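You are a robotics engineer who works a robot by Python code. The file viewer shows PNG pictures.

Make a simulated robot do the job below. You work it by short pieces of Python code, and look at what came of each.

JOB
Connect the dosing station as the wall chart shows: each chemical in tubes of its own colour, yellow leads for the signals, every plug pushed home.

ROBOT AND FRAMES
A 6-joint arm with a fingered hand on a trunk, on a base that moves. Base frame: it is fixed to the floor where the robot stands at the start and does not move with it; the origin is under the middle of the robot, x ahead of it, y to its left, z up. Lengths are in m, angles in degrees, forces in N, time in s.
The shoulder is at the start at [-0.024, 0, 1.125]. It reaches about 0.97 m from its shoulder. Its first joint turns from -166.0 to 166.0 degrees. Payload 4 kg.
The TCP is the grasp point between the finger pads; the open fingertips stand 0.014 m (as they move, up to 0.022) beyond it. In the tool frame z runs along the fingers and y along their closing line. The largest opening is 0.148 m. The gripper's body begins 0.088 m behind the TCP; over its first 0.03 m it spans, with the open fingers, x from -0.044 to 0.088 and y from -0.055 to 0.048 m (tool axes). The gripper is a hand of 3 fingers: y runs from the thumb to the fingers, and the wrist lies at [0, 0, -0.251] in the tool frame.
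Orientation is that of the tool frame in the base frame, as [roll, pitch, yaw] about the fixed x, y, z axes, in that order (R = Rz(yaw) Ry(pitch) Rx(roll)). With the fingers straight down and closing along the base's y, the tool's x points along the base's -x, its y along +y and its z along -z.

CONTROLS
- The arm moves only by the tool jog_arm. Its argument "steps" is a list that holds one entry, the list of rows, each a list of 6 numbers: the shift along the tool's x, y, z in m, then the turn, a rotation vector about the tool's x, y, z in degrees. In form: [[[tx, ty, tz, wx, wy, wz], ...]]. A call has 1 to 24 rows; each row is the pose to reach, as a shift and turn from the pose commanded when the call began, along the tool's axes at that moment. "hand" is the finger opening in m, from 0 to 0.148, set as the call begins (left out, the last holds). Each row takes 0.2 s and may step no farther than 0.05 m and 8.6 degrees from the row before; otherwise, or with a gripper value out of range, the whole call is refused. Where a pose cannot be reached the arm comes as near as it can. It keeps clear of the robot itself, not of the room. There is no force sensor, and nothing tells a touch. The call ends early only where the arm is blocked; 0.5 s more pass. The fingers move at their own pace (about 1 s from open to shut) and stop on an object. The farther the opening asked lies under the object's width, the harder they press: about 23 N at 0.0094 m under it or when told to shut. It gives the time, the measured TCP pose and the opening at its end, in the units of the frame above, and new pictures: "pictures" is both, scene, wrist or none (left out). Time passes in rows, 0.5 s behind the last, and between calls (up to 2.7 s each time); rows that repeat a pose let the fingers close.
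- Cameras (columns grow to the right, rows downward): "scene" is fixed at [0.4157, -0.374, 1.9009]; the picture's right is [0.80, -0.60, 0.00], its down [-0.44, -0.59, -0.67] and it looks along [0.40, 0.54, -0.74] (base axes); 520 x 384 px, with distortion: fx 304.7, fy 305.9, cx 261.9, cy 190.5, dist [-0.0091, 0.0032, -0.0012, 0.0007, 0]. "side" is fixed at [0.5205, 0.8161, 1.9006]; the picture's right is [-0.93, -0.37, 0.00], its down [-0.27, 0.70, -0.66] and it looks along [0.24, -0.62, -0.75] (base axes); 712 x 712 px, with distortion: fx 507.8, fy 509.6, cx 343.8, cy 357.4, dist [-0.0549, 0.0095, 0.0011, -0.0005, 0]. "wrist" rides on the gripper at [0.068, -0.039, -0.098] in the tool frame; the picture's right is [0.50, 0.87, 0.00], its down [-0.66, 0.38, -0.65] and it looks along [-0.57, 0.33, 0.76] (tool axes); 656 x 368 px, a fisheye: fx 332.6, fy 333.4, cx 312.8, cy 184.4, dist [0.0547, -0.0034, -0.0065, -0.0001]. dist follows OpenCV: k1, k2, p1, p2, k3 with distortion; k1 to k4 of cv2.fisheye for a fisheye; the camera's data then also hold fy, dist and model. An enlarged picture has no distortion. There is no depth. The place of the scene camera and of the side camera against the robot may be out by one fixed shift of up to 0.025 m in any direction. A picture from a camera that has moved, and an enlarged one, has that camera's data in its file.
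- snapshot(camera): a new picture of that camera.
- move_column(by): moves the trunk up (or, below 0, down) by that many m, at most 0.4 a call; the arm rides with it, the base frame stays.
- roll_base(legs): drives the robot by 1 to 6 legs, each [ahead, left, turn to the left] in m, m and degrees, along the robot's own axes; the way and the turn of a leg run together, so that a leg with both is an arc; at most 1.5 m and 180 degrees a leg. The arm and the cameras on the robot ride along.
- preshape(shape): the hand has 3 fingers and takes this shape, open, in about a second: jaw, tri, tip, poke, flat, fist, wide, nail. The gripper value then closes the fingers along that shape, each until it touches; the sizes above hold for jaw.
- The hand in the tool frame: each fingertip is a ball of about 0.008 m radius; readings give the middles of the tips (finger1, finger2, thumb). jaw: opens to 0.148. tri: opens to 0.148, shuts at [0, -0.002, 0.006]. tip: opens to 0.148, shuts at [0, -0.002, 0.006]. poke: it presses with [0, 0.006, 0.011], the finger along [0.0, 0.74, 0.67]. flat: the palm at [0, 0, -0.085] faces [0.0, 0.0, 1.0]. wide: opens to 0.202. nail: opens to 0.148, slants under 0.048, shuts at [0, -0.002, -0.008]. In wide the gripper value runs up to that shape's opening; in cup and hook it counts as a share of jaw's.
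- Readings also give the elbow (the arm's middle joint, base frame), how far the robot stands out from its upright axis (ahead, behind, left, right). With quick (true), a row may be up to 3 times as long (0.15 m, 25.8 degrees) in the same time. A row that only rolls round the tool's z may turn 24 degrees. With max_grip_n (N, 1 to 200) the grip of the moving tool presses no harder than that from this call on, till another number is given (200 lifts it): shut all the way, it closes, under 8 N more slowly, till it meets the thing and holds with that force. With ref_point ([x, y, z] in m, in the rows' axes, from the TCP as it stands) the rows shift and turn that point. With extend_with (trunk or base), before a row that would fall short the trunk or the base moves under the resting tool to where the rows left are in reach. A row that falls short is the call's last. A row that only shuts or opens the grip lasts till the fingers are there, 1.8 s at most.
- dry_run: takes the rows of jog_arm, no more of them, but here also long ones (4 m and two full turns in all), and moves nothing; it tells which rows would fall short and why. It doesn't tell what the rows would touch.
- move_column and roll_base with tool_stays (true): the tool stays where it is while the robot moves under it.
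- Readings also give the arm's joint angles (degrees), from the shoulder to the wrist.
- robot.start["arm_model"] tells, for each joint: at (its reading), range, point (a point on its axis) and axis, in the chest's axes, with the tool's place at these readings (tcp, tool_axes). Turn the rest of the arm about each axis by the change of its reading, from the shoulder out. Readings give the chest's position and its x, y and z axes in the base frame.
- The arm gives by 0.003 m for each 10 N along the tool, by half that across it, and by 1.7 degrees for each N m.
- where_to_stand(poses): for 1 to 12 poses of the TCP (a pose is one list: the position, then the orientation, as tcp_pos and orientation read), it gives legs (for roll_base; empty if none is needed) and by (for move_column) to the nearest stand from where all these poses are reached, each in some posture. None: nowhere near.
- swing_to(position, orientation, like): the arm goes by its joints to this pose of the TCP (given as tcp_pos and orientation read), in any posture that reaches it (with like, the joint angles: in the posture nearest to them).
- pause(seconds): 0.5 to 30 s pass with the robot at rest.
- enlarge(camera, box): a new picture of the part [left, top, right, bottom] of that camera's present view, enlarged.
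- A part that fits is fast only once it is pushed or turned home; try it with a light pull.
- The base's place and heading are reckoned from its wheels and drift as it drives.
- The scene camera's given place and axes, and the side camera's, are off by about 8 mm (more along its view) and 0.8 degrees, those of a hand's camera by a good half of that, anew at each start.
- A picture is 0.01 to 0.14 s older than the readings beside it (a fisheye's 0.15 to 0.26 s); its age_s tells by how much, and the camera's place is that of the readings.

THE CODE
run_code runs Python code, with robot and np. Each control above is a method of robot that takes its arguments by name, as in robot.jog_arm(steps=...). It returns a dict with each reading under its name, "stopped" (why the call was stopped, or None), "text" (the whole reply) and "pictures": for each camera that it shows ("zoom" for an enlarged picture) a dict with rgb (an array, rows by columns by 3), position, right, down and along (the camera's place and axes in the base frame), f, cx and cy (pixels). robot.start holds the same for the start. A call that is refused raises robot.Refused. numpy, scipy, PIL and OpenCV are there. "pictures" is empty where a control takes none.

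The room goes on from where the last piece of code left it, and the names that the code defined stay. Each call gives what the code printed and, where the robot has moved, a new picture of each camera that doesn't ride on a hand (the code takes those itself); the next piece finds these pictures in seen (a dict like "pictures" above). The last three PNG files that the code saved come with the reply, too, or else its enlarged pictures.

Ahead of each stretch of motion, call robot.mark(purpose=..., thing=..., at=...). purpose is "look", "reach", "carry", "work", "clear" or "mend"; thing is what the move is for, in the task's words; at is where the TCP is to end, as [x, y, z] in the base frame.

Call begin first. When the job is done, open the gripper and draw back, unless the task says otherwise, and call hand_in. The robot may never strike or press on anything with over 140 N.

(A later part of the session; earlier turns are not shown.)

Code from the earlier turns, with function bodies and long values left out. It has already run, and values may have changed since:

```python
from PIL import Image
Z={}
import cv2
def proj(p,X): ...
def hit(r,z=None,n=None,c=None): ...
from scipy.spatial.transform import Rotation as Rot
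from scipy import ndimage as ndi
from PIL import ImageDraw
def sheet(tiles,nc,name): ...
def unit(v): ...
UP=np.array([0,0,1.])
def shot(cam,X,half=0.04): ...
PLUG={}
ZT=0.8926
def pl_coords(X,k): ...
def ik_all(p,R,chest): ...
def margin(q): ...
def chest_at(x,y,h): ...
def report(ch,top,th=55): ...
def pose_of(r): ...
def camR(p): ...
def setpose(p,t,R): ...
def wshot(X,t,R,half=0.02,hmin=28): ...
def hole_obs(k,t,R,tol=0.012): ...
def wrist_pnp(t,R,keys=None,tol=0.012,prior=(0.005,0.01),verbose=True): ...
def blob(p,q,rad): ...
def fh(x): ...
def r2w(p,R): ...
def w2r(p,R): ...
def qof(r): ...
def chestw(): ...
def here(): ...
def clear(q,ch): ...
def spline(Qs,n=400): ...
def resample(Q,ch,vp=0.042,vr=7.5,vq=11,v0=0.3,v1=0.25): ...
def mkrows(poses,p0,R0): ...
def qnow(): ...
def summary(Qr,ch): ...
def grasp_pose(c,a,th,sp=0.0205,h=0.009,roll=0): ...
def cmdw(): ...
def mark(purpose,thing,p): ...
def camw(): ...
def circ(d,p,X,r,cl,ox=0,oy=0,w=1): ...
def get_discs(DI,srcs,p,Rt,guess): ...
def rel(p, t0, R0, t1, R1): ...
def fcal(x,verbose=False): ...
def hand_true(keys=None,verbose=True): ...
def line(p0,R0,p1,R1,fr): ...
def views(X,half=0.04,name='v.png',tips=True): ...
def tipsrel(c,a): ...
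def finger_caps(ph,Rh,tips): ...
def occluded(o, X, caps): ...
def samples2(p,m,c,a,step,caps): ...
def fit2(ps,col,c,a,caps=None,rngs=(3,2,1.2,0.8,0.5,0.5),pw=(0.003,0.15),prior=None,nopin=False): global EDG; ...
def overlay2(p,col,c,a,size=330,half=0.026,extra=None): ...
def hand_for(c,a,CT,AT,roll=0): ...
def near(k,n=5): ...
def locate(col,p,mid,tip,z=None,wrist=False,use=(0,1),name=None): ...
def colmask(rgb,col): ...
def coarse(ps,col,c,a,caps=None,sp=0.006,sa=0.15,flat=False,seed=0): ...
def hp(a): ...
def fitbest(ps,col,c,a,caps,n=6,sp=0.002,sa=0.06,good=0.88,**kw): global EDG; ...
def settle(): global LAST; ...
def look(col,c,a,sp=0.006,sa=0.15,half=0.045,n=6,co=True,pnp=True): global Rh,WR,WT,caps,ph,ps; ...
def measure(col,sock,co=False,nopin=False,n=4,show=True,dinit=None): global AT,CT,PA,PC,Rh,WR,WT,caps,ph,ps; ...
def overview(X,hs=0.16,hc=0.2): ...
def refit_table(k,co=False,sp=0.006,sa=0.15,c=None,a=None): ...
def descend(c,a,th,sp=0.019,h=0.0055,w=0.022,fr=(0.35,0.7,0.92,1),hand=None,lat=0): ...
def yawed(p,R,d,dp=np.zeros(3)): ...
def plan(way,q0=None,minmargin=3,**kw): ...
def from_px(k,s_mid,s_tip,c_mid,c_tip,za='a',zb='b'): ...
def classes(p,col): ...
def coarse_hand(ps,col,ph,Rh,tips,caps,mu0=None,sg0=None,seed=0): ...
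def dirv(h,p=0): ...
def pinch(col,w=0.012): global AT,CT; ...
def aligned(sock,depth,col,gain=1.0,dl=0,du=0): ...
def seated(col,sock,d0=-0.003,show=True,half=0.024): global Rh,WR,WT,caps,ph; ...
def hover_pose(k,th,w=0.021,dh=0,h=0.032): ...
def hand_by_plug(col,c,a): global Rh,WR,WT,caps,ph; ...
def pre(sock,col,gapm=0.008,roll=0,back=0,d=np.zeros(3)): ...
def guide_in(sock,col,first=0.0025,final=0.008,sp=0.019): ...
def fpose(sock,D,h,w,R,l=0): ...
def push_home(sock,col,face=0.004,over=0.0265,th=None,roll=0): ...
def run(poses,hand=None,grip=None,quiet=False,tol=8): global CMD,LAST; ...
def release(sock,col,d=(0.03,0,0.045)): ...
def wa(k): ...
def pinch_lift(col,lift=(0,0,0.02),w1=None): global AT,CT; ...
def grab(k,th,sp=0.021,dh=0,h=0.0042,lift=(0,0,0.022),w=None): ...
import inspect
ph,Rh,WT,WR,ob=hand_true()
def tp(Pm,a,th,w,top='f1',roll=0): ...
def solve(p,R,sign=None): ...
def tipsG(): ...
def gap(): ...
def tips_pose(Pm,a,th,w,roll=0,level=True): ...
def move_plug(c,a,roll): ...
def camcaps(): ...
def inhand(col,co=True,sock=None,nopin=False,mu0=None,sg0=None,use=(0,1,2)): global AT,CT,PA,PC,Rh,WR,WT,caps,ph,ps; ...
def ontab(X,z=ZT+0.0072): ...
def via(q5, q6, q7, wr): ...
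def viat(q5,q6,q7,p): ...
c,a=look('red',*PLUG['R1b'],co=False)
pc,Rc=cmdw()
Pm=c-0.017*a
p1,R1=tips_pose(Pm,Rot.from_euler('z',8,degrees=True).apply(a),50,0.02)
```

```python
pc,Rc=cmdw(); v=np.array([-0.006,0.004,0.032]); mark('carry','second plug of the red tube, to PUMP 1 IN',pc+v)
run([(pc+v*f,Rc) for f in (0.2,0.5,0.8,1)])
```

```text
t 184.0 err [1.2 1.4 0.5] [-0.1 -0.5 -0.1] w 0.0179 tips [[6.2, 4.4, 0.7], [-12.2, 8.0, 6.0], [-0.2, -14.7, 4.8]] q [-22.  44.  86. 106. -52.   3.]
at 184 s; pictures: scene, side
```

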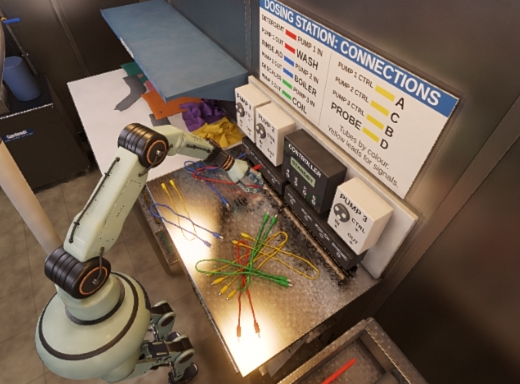

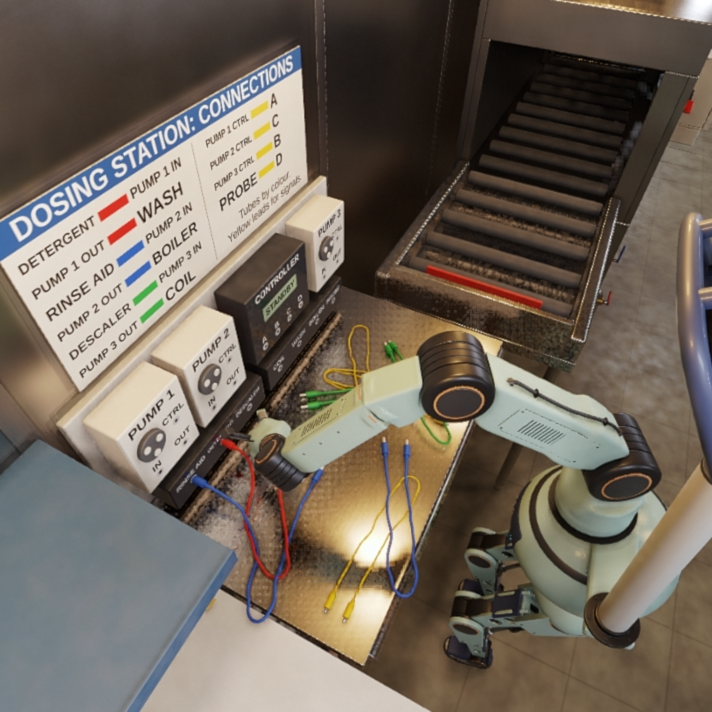

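```python
inhand('red'); overview(np.array([0.85,0.38,0.95]),0.25,0.3)
```

```text
t 184.0 w 0.0179 gap 25.7 tilt 51.6 side 3.4 | (along,left,up) R,L,top [[-14.7, -12.9, 1.6], [-17.7, 12.6, 1.6], [-10.8, -0.4, 16.0]] [(83, 0.93), (80, 0.65)] socks 6 [0.9317 0.284  0.928 ] heading -50.7 pitch -1.4
at 184 s; pictures: fit.png, v.png
```

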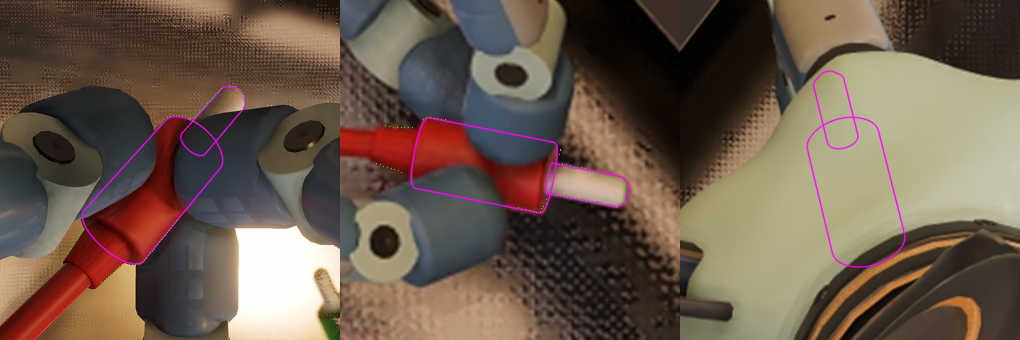

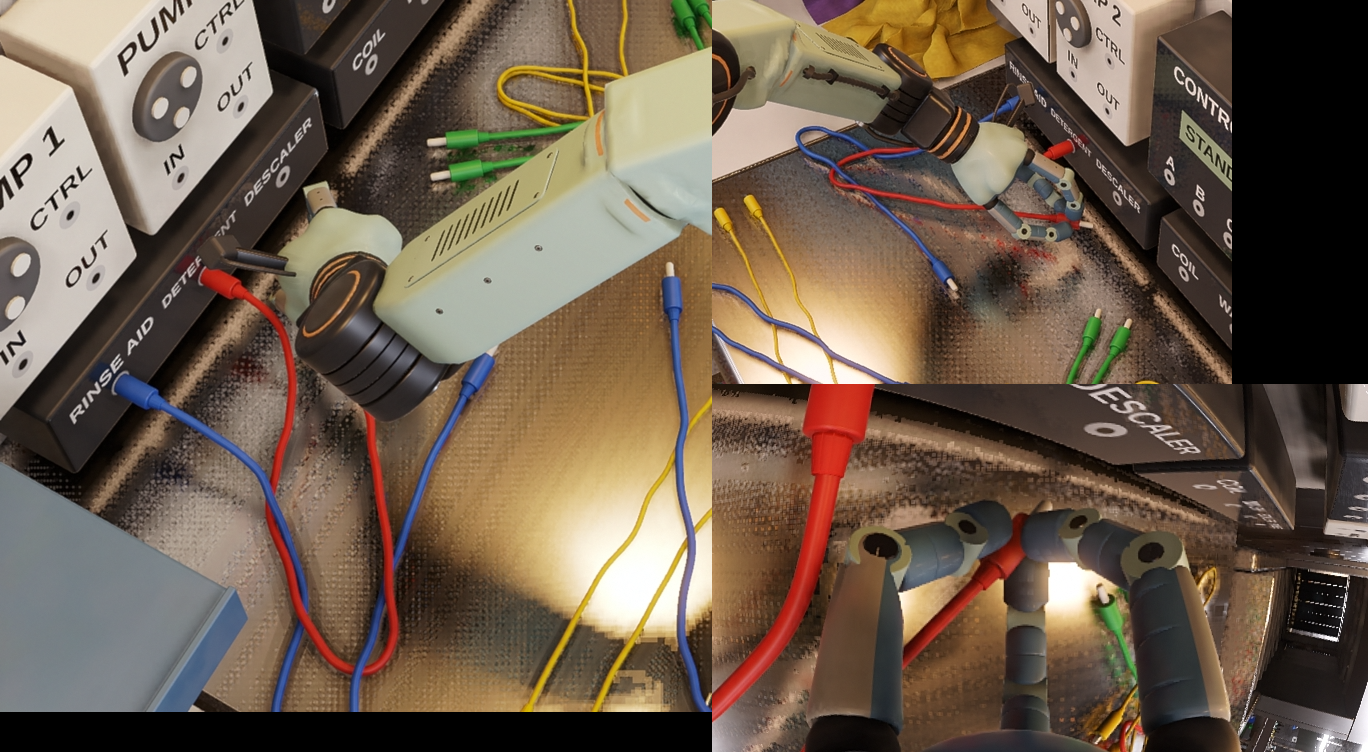

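```python
w1=move_plug(np.array([0.915,0.305,0.99]),dirv(-40,3),4)
w2=move_plug(np.array([0.915,0.385,1.05]),dirv(-24,4),10)
w3=move_plug(np.array([0.938,0.48,1.07]),dirv(-10,2),16)
w4=pre('P1IN','red',gapm=0.012,roll=18)
P_=plan([w1,w2,w3,w4],vp=0.026,vr=5.5); mark('carry','second plug of the red tube, to PUMP 1 IN',w4[0])
run(P_); print(gap())
```

```text
rows 14 min clear 0.019 shelf8 at 13 margin 45 min|q6| 16 end q [-29.  30.  88.  93. -16.  -4.]
t 187.3 err [-1.3  3.2 -0.5] [-0.1 -0.3 -0.1] w 0.0168 tips [[5.1, 2.8, 1.3], [-13.0, 8.3, 5.6], [-0.1, -12.8, 4.2]] q [-29.  30.  88.  91. -16.  -2.]
24.770547026660513
at 187 s; pictures: scene, side
```

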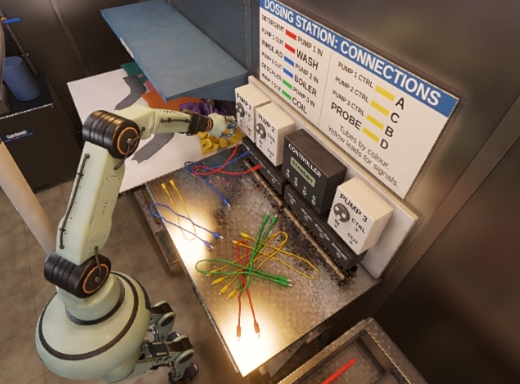

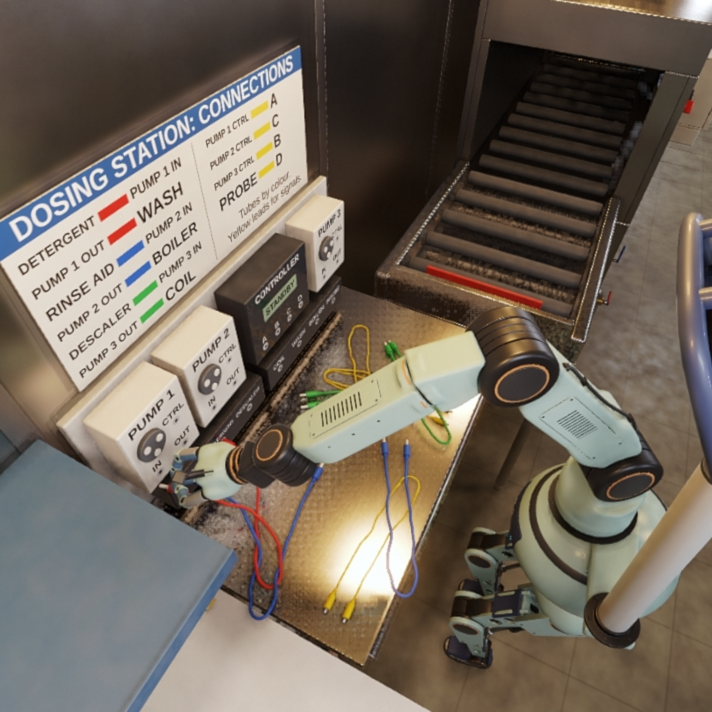

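```python
inhand('red',sock='P1IN'); overview(np.array([0.88,0.48,1.0]),0.25,0.3)
```

```text
t 187.3 w 0.0168 gap 24.8 tilt 49.0 side 4.4 | (along,left,up) R,L,top [[-26.2, -13.6, 4.7], [-28.7, 11.0, 6.1], [-22.0, 0.6, 17.3]] [(17, 0.53), (18, 0.44), (7, 0.71)] socks 4 [0.9787 0.5234 1.0688] heading -7.2 pitch 2.5
  tip (depth,left,up) [-1.29 -0.92 -2.88] face [-17.19  -0.4   -3.57] yaw -1.9 pitch 2.5 hand-cmd [ 0.1  1.1 -1.2]
at 188 s; pictures: fit.png, v.png
```

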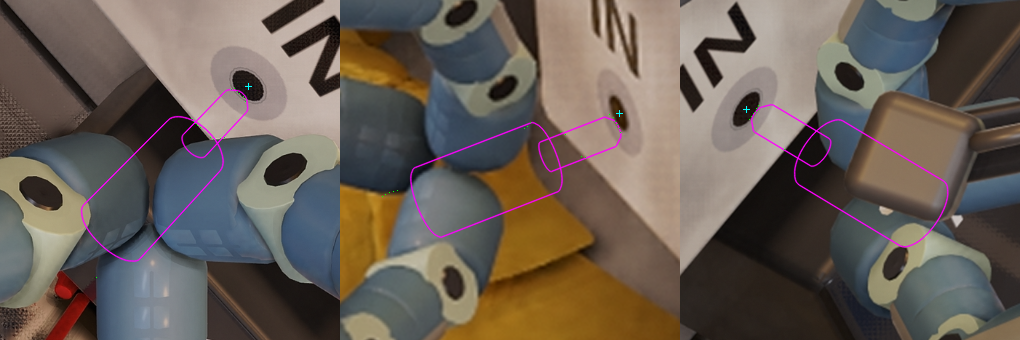

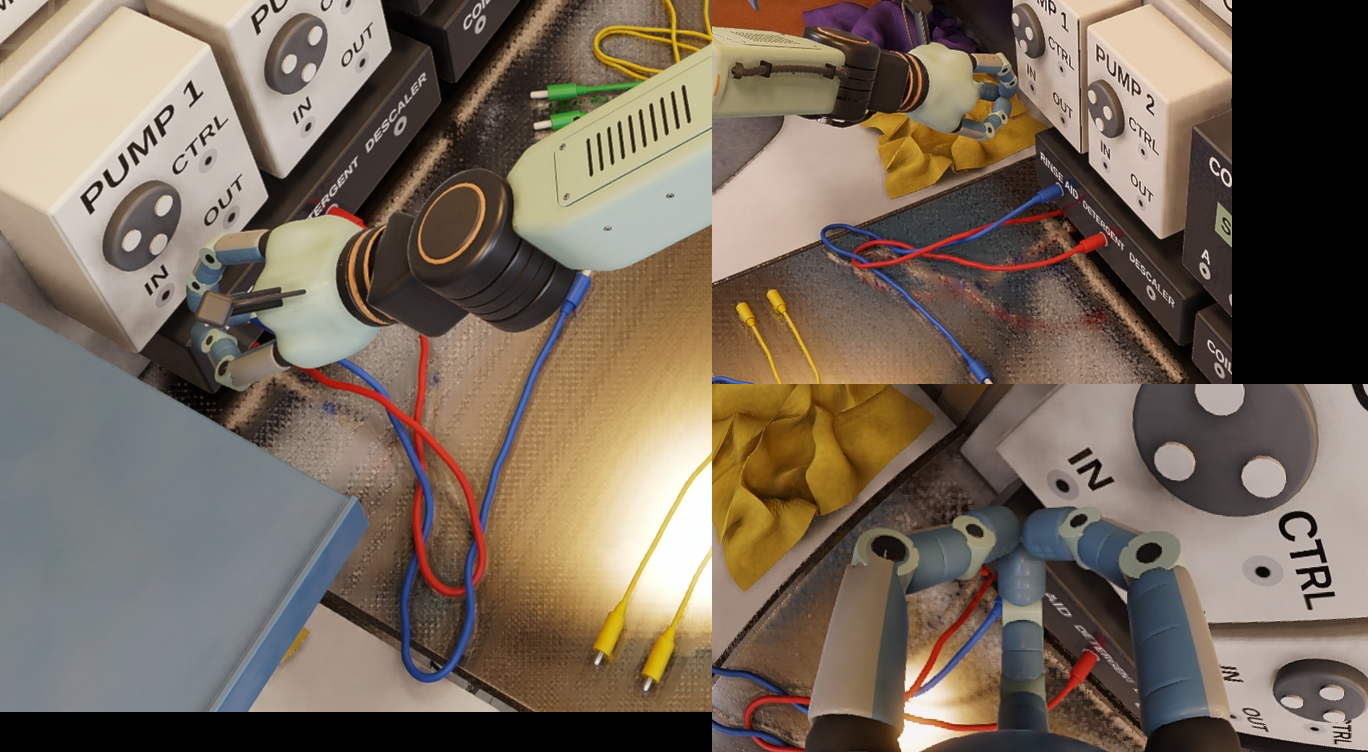

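```python
X=np.array([0.95,0.45,0.91]); p1=shot('scene',X,0.09); p2=wshot(X,WT,WR,half=0.09); p3=shot('side',X,0.09); Z['a']=p3;Z['b']=p1;Z['w']=p2
print(p1['rgb'].shape,p2['rgb'].shape)
im=Image.new('RGB',(1300,720)); im.paste(Image.fromarray(p1['rgb']),(0,0)); im.paste(Image.fromarray(p2['rgb']),(0,384)); im.paste(Image.fromarray(p3['rgb']).resize((640,640)),(660,0)); im.save('v.png')
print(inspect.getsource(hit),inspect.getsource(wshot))
```

```text
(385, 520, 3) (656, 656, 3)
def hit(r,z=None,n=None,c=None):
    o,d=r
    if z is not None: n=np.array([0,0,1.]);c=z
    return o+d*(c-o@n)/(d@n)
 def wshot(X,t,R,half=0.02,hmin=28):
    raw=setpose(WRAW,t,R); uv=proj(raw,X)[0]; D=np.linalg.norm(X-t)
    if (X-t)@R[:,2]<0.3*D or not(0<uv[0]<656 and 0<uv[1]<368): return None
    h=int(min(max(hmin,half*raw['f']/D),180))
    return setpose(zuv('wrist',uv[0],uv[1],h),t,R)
at 188 s; pictures: v.png
```

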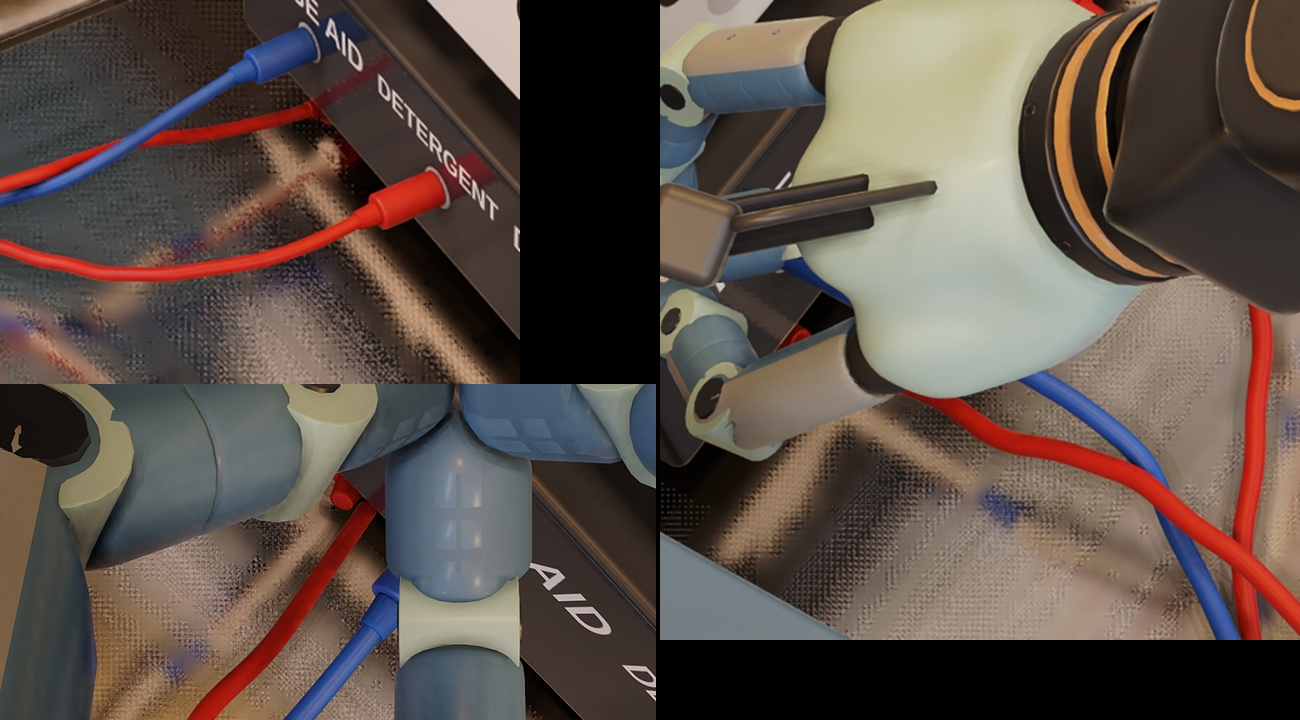

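```python
def topview(x0,x1,y0,y1,z=ZT+0.005,cams=('side','scene'),ppm=2000,name='top.png'):
    """plan view rectified to height z: up = +x, left = +y"""
    X=np.array([(x0+x1)/2,(y0+y1)/2,z]); half=max(x1-x0,y1-y0)*0.62; H=int((x1-x0)*ppm); Wd=int((y1-y0)*ppm)
    xx,yy=np.meshgrid(x1-np.arange(H)/ppm,y1-np.arange(Wd)/ppm,indexing='ij'); Pts=np.stack([xx.ravel(),yy.ravel(),np.full(xx.size,z)],1); out=Image.new('RGB',(Wd*len(cams),H))
    for i,cm in enumerate(cams):
        p=shot(cm,X,half); uv=proj(p,Pts).astype(np.float32); im=Image.fromarray(cv2.remap(p['rgb'],uv[:,0].reshape(H,Wd),uv[:,1].reshape(H,Wd),cv2.INTER_LINEAR)); d=ImageDraw.Draw(im)
        for x in np.arange(np.ceil(x0/0.05)*0.05,x1,0.05): v=(x1-x)*ppm; d.line([(0,v),(12,v)],fill='white'); d.text((14,v-5),'%.2f'%x,fill='white')
        for y in np.arange(np.ceil(y0/0.05)*0.05,y1,0.05):
            u=(y1-y)*ppm; d.line([(u,0),(u,12)],fill='white'); d.text((u-10,14),'%.2f'%y,fill='white')
            for x in np.arange(np.ceil(x0/0.05)*0.05,x1,0.05): v=(x1-x)*ppm; d.line([(u-3,v),(u+3,v)],fill='white'); d.line([(u,v-3),(u,v+3)],fill='white')
        out.paste(im,(i*Wd,0))
    out.save(name)
topview(0.70,1.04,0.30,0.64)
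```

```text
at 188 s; pictures: top.png
```

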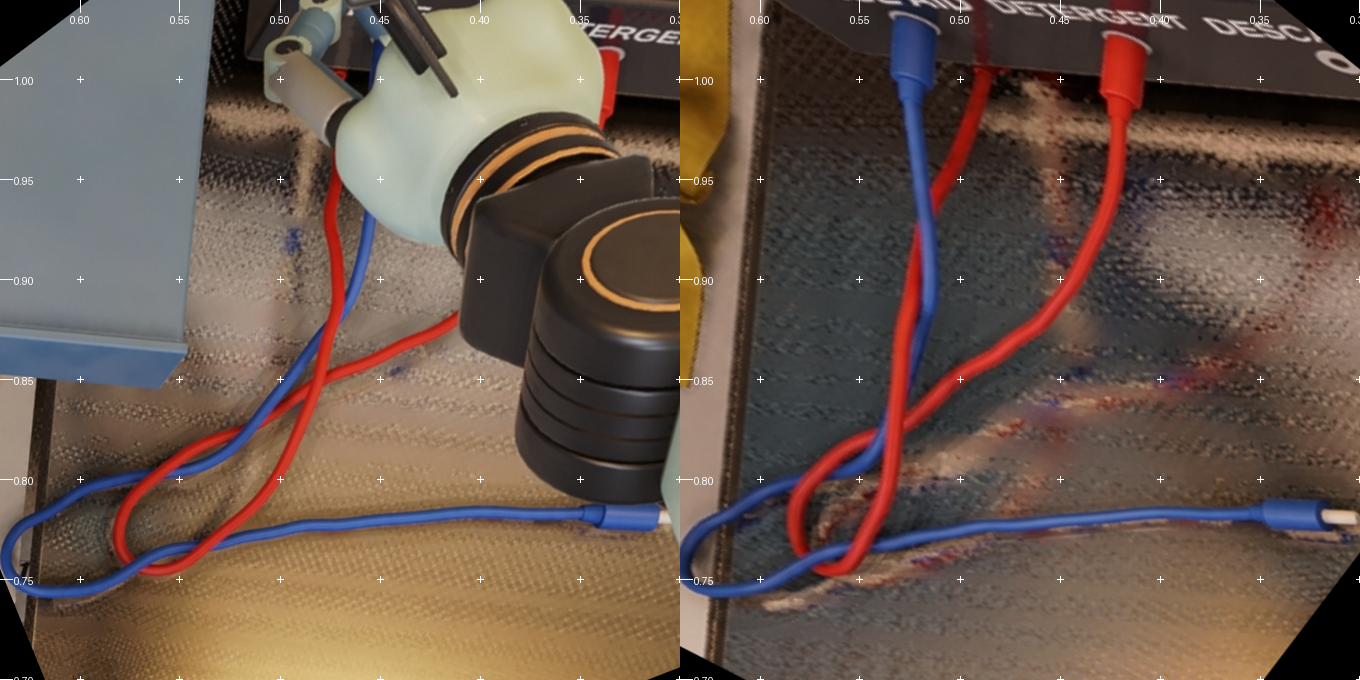

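```python
X=np.array([0.87,0.5,0.92]); pa=shot('side',X,0.15); pb=shot('scene',X,0.15)
def strand(col,ps_,xs,y0,y1,z0=0.002,z1=0.08):
    DT=[ndi.distance_transform_edt(classes(p,col)[0])/(p['f']/np.linalg.norm(X-p['position']))*1000 for p in ps_]; out=[]
    for x in xs:
        yy,zz=np.meshgrid(np.arange(y0,y1,0.0005),ZT+np.arange(z0,z1,0.0005)); Pt=np.stack([np.full(yy.size,x),yy.ravel(),zz.ravel()],1)
        v=np.min([ndi.map_coordinates(D,proj(p,Pt)[:,::-1].T,order=1) for D,p in zip(DT,ps_)],0).reshape(yy.shape); lab,n=ndi.label(v>1.5); o=[]
        for i in range(1,n+1): m=lab==i; o.append((round(yy[m].mean(),4),round((zz[m].mean()-ZT)*1000,1),round(v[m].max(),1)))
        print(round(x,3),[tuple(map(float,t)) for t in o])
strand('red',[pa,pb],np.arange(0.77,0.99,0.015),0.46,0.55); strand('blue',[pa,pb],np.arange(0.79,0.93,0.02),0.45,0.56)
```

```text
0.77 [(0.534, 17.6, 3.3), (0.5326, 54.5, 3.4)]
0.785 [(0.5166, 27.5, 3.3), (0.5196, 56.8, 3.0)]
0.8 [(0.5074, 33.3, 3.3), (0.5103, 49.4, 3.2)]
0.815 [(0.541, 15.4, 3.1), (0.532, 22.5, 1.5), (0.5012, 36.1, 3.5)]
0.83 [(0.5049, 19.1, 2.7), (0.4934, 27.6, 3.5), (0.5044, 33.7, 3.3), (0.4969, 41.4, 3.1), (0.5005, 40.0, 1.5)]
0.845 [(0.4828, 23.6, 3.3), (0.4927, 44.9, 3.1), (0.4675, 68.5, 1.5), (0.4631, 74.4, 3.0)]
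0.86 [(0.48, 8.8, 3.4), (0.4892, 45.9, 3.1)]
0.875 [(0.4734, 2.3, 2.1), (0.4857, 46.5, 2.9)]
0.89 [(0.4856, 45.2, 2.1)]
0.905 []
0.92 []
0.935 [(0.4822, 32.8, 3.5)]
0.95 []
0.965 []
0.98 []
0.79 []
0.81 [(0.5317, 16.6, 2.4)]
0.83 []
0.85 [(0.4978, 30.3, 1.9)]
0.87 []
0.89 [(0.4754, 47.7, 2.8)]
0.91 [(0.4737, 53.8, 2.6)]
0.93 []
at 188 s; pictures: 905_zoom.png, 906_zoom.png
```

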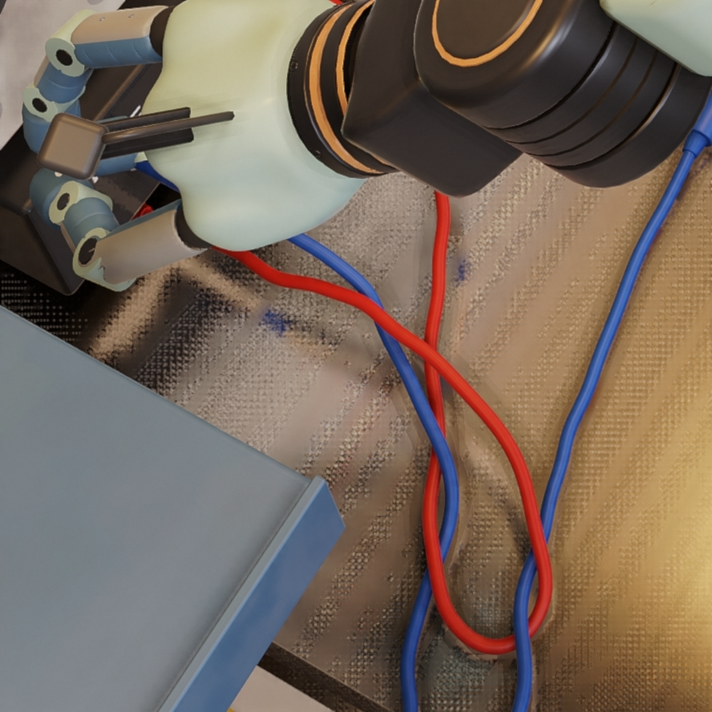

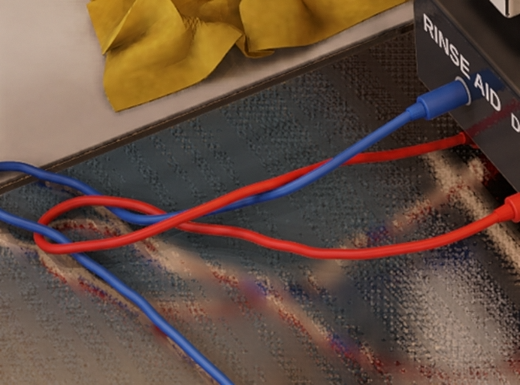

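```python
G0=np.array([0.799,0.508,ZT+0.0325]); aG=dirv(-28,15); uG=unit(UP-aG*(aG@UP))
pg,Rg_=tips_pose(G0-0.005*uG,aG,46,0.012,level=False)
pc,Rc=cmdw(); phov=pg+np.array([0,0,0.036])
P_=plan([(pc+np.array([-0.07,-0.012,-0.008]),Rc),(phov+np.array([0.025,0,0.045]),line(pc,Rc,pg,Rg_,[0.8])[0][1]),(phov,Rg_)])
mark('mend','red tube (its plug slid under the socket box)',phov); run(P_,hand=0.03)
```

```text
rows 8 min clear 0.015 shelf8 at 2 margin 47 min|q6| 17 end q [-48.  41.  99.  93. -63.  20.]
t 190.0 err [-0.   2.5  0.7] [ 0.  -0.2  0.1] w 0.0297 tips [[19.7, 11.0, 5.4], [-19.4, 12.9, 5.9], [0.7, -23.1, 5.6]] q [-48.  41.  99.  93. -63.  20.]
at 190 s; pictures: scene, side
```

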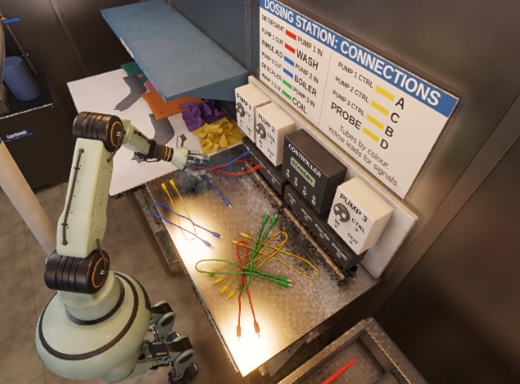

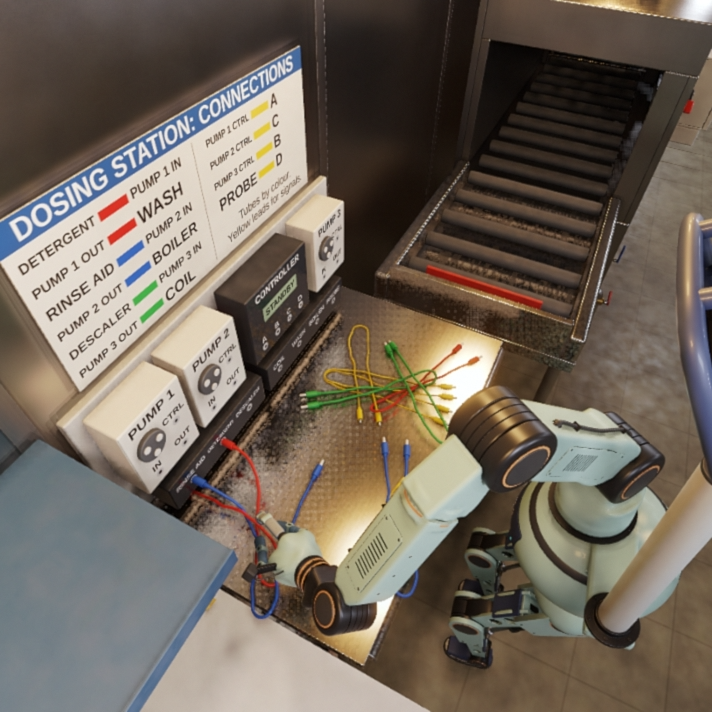

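```python
ph,Rh,WT,WR,ob=hand_true(); print((ph-cmdw()[0])*1000); ps=views(G0+[0,0,0.012],0.06)
im=Image.open('v.png'); d=ImageDraw.Draw(im)
for i,p in enumerate(ps):
    Xc=G0+[0,0,0.012]; q=proj(p,Xc)[0]; h=0.06*p['f']/((Xc-p['position'])@p['along']); g=(proj(p,G0)[0]-q)/h*220+220; d.ellipse([i*440+g[0]-4,g[1]-4,i*440+g[0]+4,g[1]+4],outline='cyan')
im.save('v.png')
```

```text
pnp ['P2OUT', 'P2CTRL', 'DESC', 'A', 'B', 'C', 'COIL'] dt [ 1.1557 -3.4911  3.3077] dr [0.4923 0.194  0.5884] res [0.11 0.07 0.02 0.1  0.02 0.08 0.13]
[1.8265 0.0511 3.0978]
at 190 s; pictures: v.png
```

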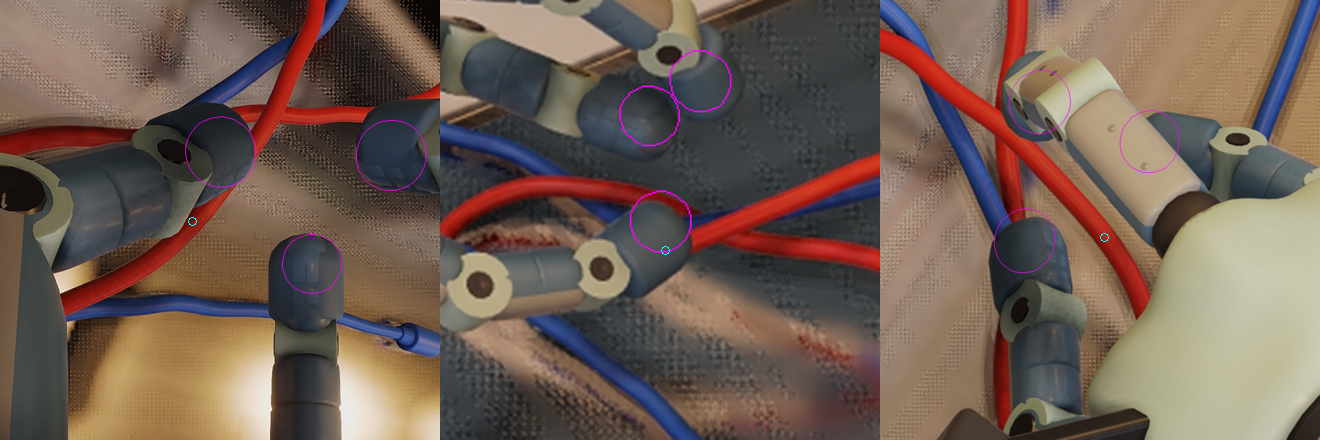

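```python
pc,Rc=cmdw(); off=ph-pc; p1=pg-off+[0,0,-0.001]
run(line(pc,Rc,p1,Rg_,(0.35,0.7,0.92,1)),hand=0.02)
run([cmdw()]*3,hand=0.002,grip=10)
```

```text
t 191.1 err [ 0.6  3.2 -0.5] [ 0.  -0.1 -0. ] w 0.0194 tips [[14.8, 7.7, 5.1], [-15.2, 8.9, 6.0], [0.4, -16.7, 6.3]] q [-48.  46.  98.  91. -63.  24.]
t 192.8 err [ 0.6  3.1 -0.3] [ 0.  -0.1 -0. ] w 0.0 tips [[6.0, 4.7, 6.4], [-10.5, 8.1, 8.0], [0.4, -6.6, 8.3]] q [-48.  46.  98.  91. -63.  24.]
at 193 s; pictures: scene, side
```

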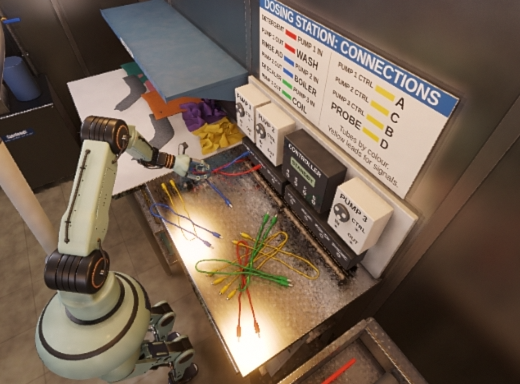

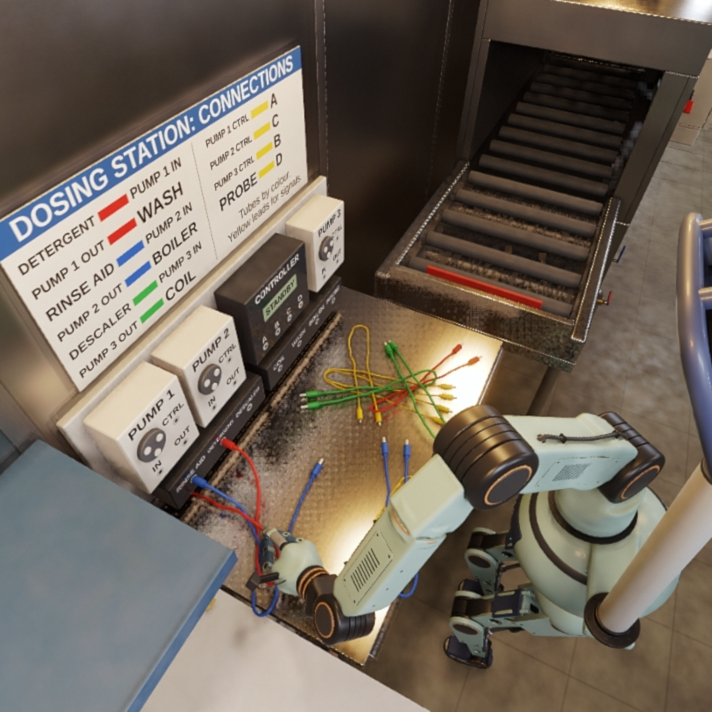

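```python
ph,Rh,WT,WR,ob=hand_true(); ps=views(G0,0.04); tipsrel(G0,aG)
```

```text
pnp ['DESC', 'A', 'B', 'C', 'D', 'COIL', 'WASH', 'BOILER', 'PROBE', 'P3IN', 'P3OUT', 'P3CTRL'] dt [ 0.0006 -2.1957  0.1617] dr [ 0.0939  0.0689 -0.0141] res [0.06 0.03 0.07 0.11 0.08 0.04 0.08 0.02 0.04 0.08 0.1  0.12]
f1 over table 35.7 along 7.8 lat -0.8 up 1.2 dist 1.4
f2 over table 23.9 along 0.2 lat -12.0 up -9.0 dist 15.0
th over table 25.6 along 1.9 lat 6.2 up -7.7 dist 9.9
at 193 s; pictures: v.png
```

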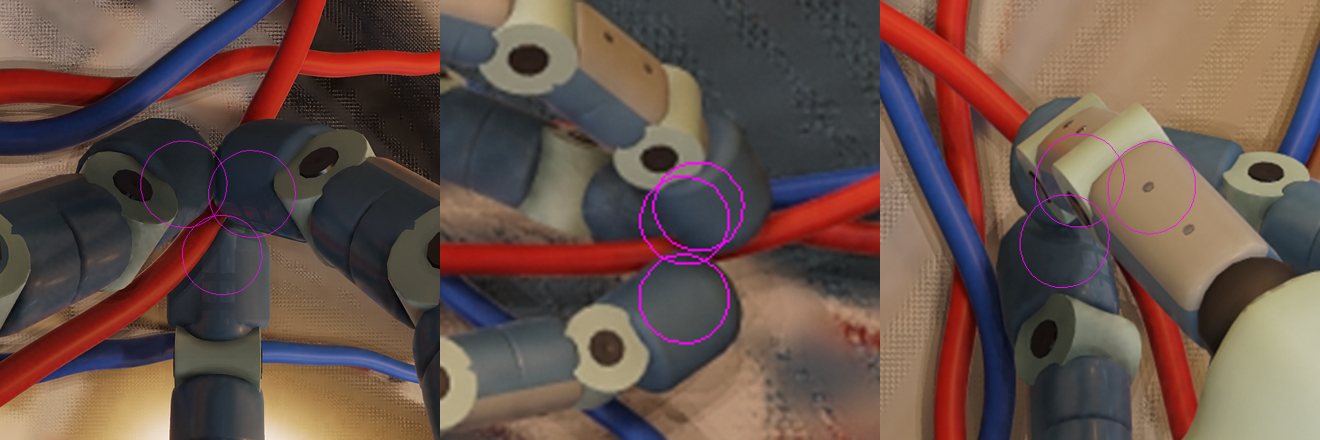

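```python
pc,Rc=cmdw(); Rz=lambda d:Rot.from_euler('z',d,degrees=True).as_matrix()
w1=(pc+np.array([-0.05,0.004,0.02]),Rz(4)@Rc); w2=(pc+np.array([-0.105,0.018,0.028]),Rz(18)@Rc)
P_=plan([w1,w2],vp=0.025,vr=5); mark('mend','red tube, drawing its plug out from under the socket box',w2[0]); run(P_)
```

```text
rows 7 min clear 0.026 table3 at 0 margin 24 min|q6| 61 end q [-57.  34. 123.  77. -61.  37.]
t 194.7 err [ 1.2  0.7 -1. ] [-0.4 -0.3 -0.1] w 0.0 tips [[6.0, 4.7, 6.4], [-10.5, 8.1, 8.0], [0.4, -6.6, 8.3]] q [-57.  34. 123.  77. -61.  37.]
at 195 s; pictures: scene, side
```

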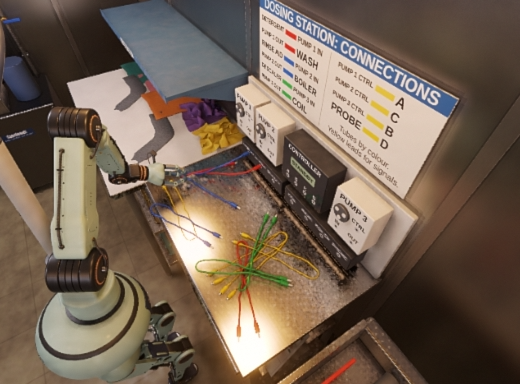

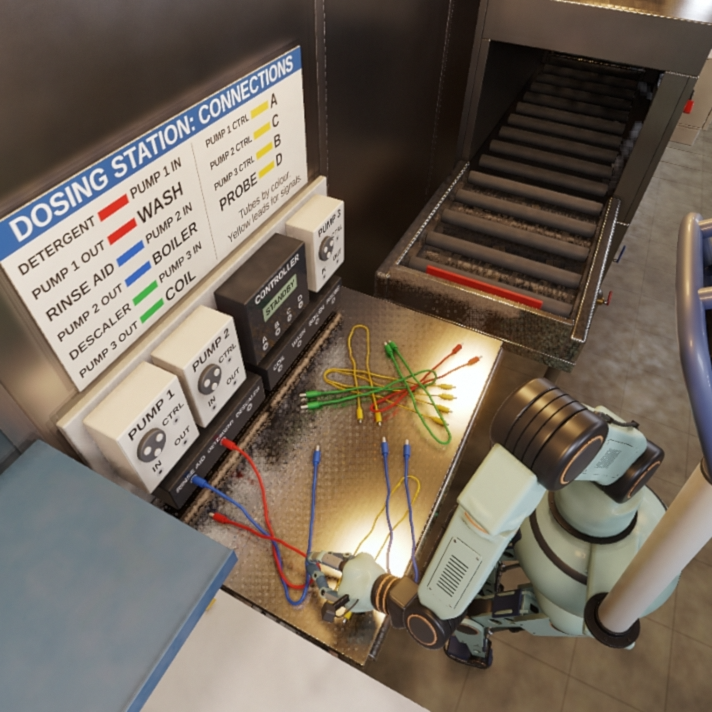

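```python
ph,Rh,WT,WR,ob=hand_true(); overview(np.array([0.83,0.5,0.92]),0.2,0.22)
```

```text
pnp ['P2IN', 'P2OUT', 'DESC', 'A', 'B', 'C', 'D', 'COIL', 'WASH', 'BOILER', 'PROBE', 'P3IN', 'P3OUT', 'P3CTRL'] dt [-0.7985 -0.5338  0.2929] dr [0.0578 0.2137 0.0229] res [0.02 0.06 0.06 0.04 0.09 0.04 0.02 0.03 0.09 0.03 0.04 0.04 0.09 0.05]
at 196 s; pictures: v.png
```

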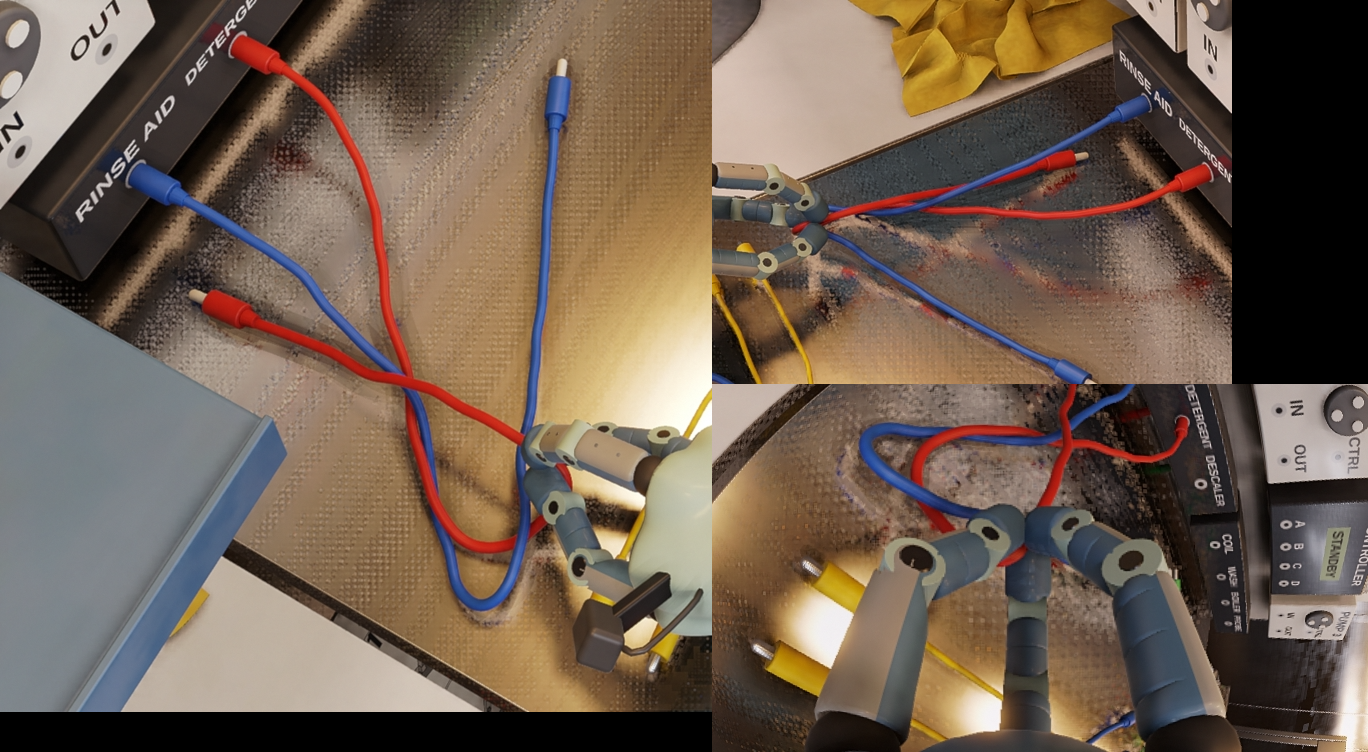

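```python
tl=from_px('R1b',(227,308),(190,294),(1060,160),(1087,155)); sheet(tl,2,'fit.png'); c,a=PLUG['R1b']; print((c[2]-ZT)*1000)
X=np.array([0.83,0.5,0.92]); strand('red',[Z['a'],Z['b']],np.arange(0.72,0.92,0.02),0.49,0.56)
```

```text
R1b [0.9322 0.5007 0.8998] heading -5.5 pitch -14.2 [(167, 0.96), (113, 0.66)]
7.193168717997689
0.72 [(0.5192, 53.2, 2.7)]
0.74 [(0.516, 51.2, 3.3)]
0.76 [(0.5515, 11.8, 3.3), (0.5133, 46.6, 3.4)]
0.78 [(0.5305, 23.7, 3.7), (0.527, 31.5, 1.5), (0.5101, 42.8, 3.6)]
0.8 [(0.5014, 23.0, 3.4), (0.5105, 36.4, 3.3), (0.5002, 46.1, 2.8)]
0.82 [(0.5038, 8.5, 3.4), (0.5125, 29.5, 1.7), (0.512, 30.0, 1.7), (0.5115, 30.5, 1.6)]
0.84 [(0.4991, 2.2, 2.1)]
0.86 [(0.5044, 19.8, 2.0)]
0.88 [(0.504, 16.5, 2.8)]
0.9 [(0.5034, 14.8, 3.7)]
0.92 [(0.5016, 10.8, 7.3)]
at 196 s; pictures: fit.png
```

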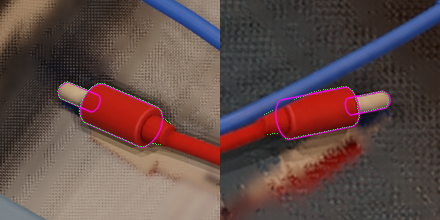

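```python
pc,Rc=cmdw()
w1=(pc+np.array([-0.008,0.012,0.002]),Rz(9)@Rc); w2=(pc+np.array([-0.008,0.016,-0.022]),Rz(14)@Rc)
P_=plan([w1,w2],vp=0.02,vr=5); run(P_)
pc,Rc=cmdw(); mark('clear','red tube',pc+[0.06,0.0,0.06])
run([(pc+np.array(v),Rc) for v in ([0,0,0.001],[0.002,0,0.008],[0.012,0,0.028],[0.035,0,0.048],[0.06,0,0.058])],hand=0.026)
```

```text
rows 5 min clear 0.028 table3 at 4 margin 18 min|q6| 59 end q [-55.  35. 129.  57. -59.  45.]
t 197.5 err [0.7 0.9 0.2] [-0.1 -0.3 -0.2] w 0.0 tips [[6.0, 4.7, 6.4], [-10.5, 8.1, 8.0], [0.4, -6.6, 8.3]] q [-55.  35. 129.  58. -59.  45.]
t 198.9 err [-0.   2.4 -2.9] [-0.3 -0.2 -0.2] w 0.0277 tips [[18.7, 10.0, 6.5], [-19.0, 11.7, 6.0], [0.4, -20.9, 6.8]] q [-49.  28. 123.  59. -51.  33.]
at 199 s; pictures: scene, side
```

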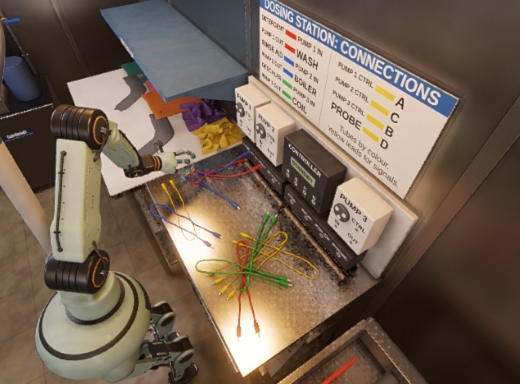

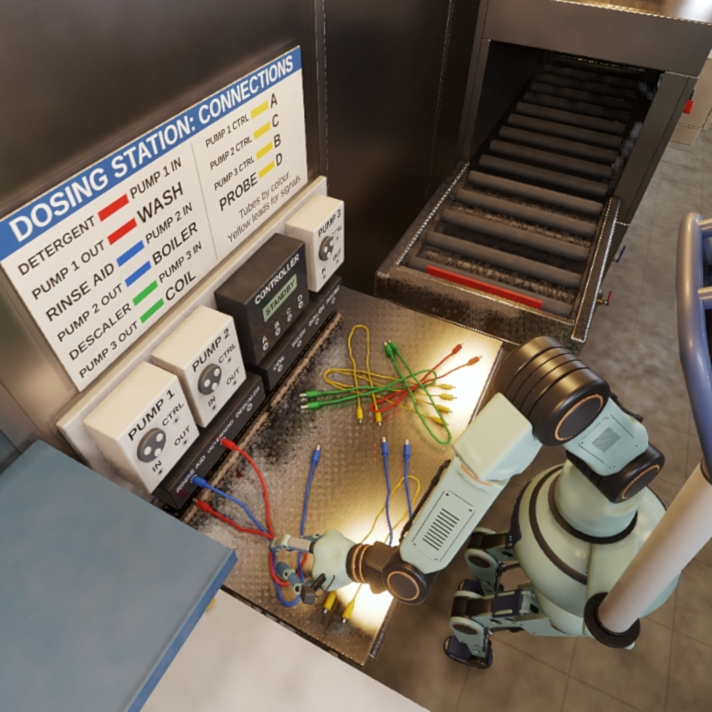

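```python
ph,Rh,WT,WR,ob=hand_true(); overview(np.array([0.87,0.51,0.92]),0.15,0.15)
```

```text
pnp ['P1OUT', 'P1CTRL', 'P2IN', 'P2OUT', 'A', 'B', 'C', 'D', 'P3IN', 'P3OUT', 'P3CTRL'] dt [ 0.7596 -2.2051  0.0401] dr [0.2205 0.08   0.0261] res [0.07 0.06 0.01 0.04 0.02 0.05 0.09 0.13 0.03 0.1  0.05]
at 199 s; pictures: v.png
```

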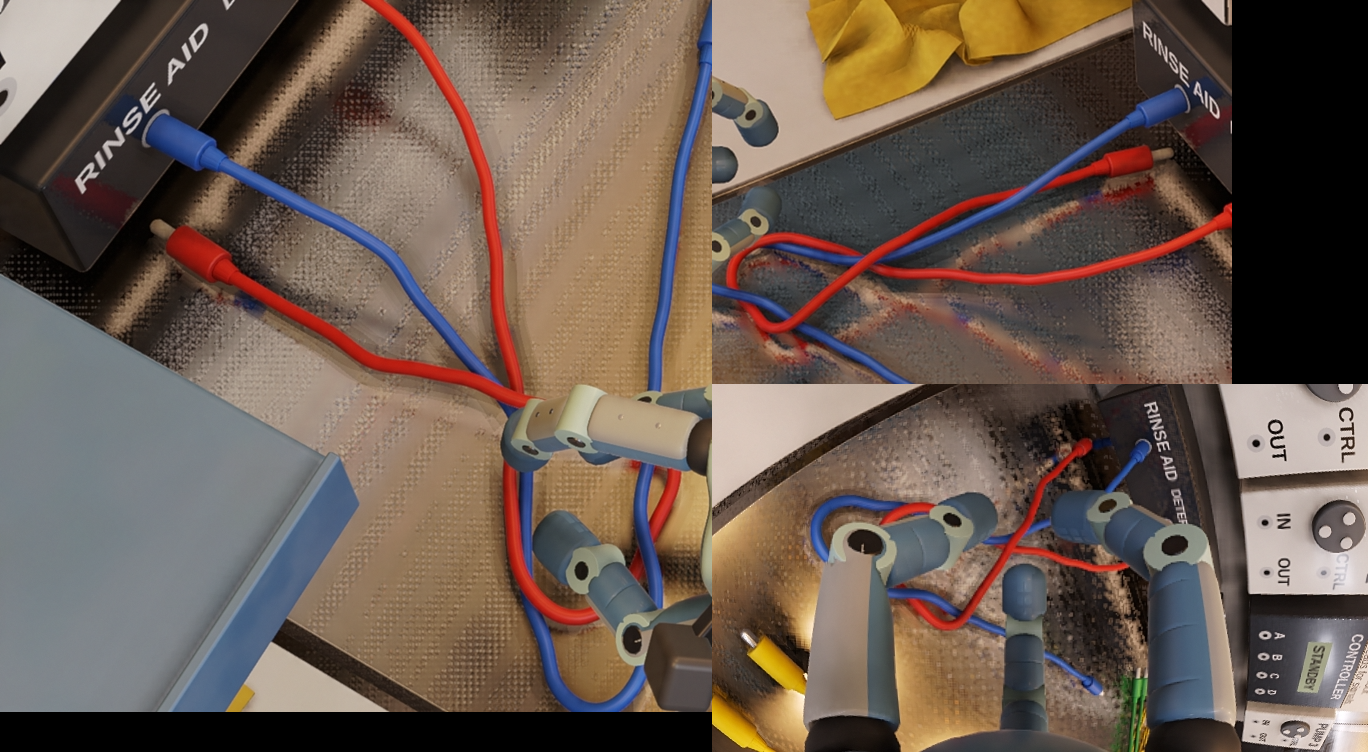

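```python
tl=from_px('R1b',(198,252),(152,224),(1130,161),(1171,153)); sheet(tl,2,'fit.png'); c,a=PLUG['R1b']; print((c[2]-ZT)*1000, pl_coords(c,'RINSE'))
X=np.array([0.87,0.5,0.92]); strand('red',[Z['a'],Z['b']],np.arange(0.78,0.97,0.015),0.47,0.56); strand('blue',[Z['a'],Z['b']],np.arange(0.80,0.97,0.015),0.44,0.53)
topview(0.70,1.04,0.30,0.64)
```

```text
R1b [0.9799 0.4895 0.9001] heading -11.7 pitch -7.1 [(166, 0.96), (124, 0.65)]
7.48787061074685 [-0.0129  0.0211 -0.0574]
0.78 [(0.5478, 9.9, 3.0)]
0.795 []
0.81 [(0.4968, 7.1, 3.4), (0.4925, 8.0, 1.5), (0.489, 13.4, 3.5), (0.5033, 25.0, 3.2), (0.489, 40.6, 3.1)]
0.825 [(0.494, 2.1, 2.0), (0.475, 11.8, 1.5), (0.4722, 17.5, 3.3), (0.5032, 25.5, 3.2)]
0.84 [(0.5057, 23.8, 3.1)]
0.855 [(0.5083, 21.5, 3.2)]
0.87 [(0.5093, 18.8, 3.2)]
0.885 [(0.5059, 17.9, 2.6)]
0.9 []
0.915 [(0.4994, 13.4, 1.6)]
0.93 [(0.4986, 12.8, 3.5)]
0.945 [(0.4962, 13.0, 4.4)]
0.96 [(0.4934, 11.5, 8.1)]
0.8 []
0.815 []
0.83 [(0.4934, 25.0, 3.0)]
0.845 [(0.4871, 30.6, 2.9)]
0.86 [(0.4808, 37.2, 3.0)]
0.875 [(0.4735, 44.0, 2.9)]
0.89 [(0.4721, 50.1, 2.9)]
0.905 [(0.4717, 54.1, 2.9)]
0.92 [(0.4715, 56.8, 3.4)]
0.935 [(0.4711, 60.0, 3.3)]
0.95 [(0.4708, 62.9, 2.8)]
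0.965 [(0.4692, 65.7, 6.5)]
at 199 s; pictures: fit.png, top.png
```

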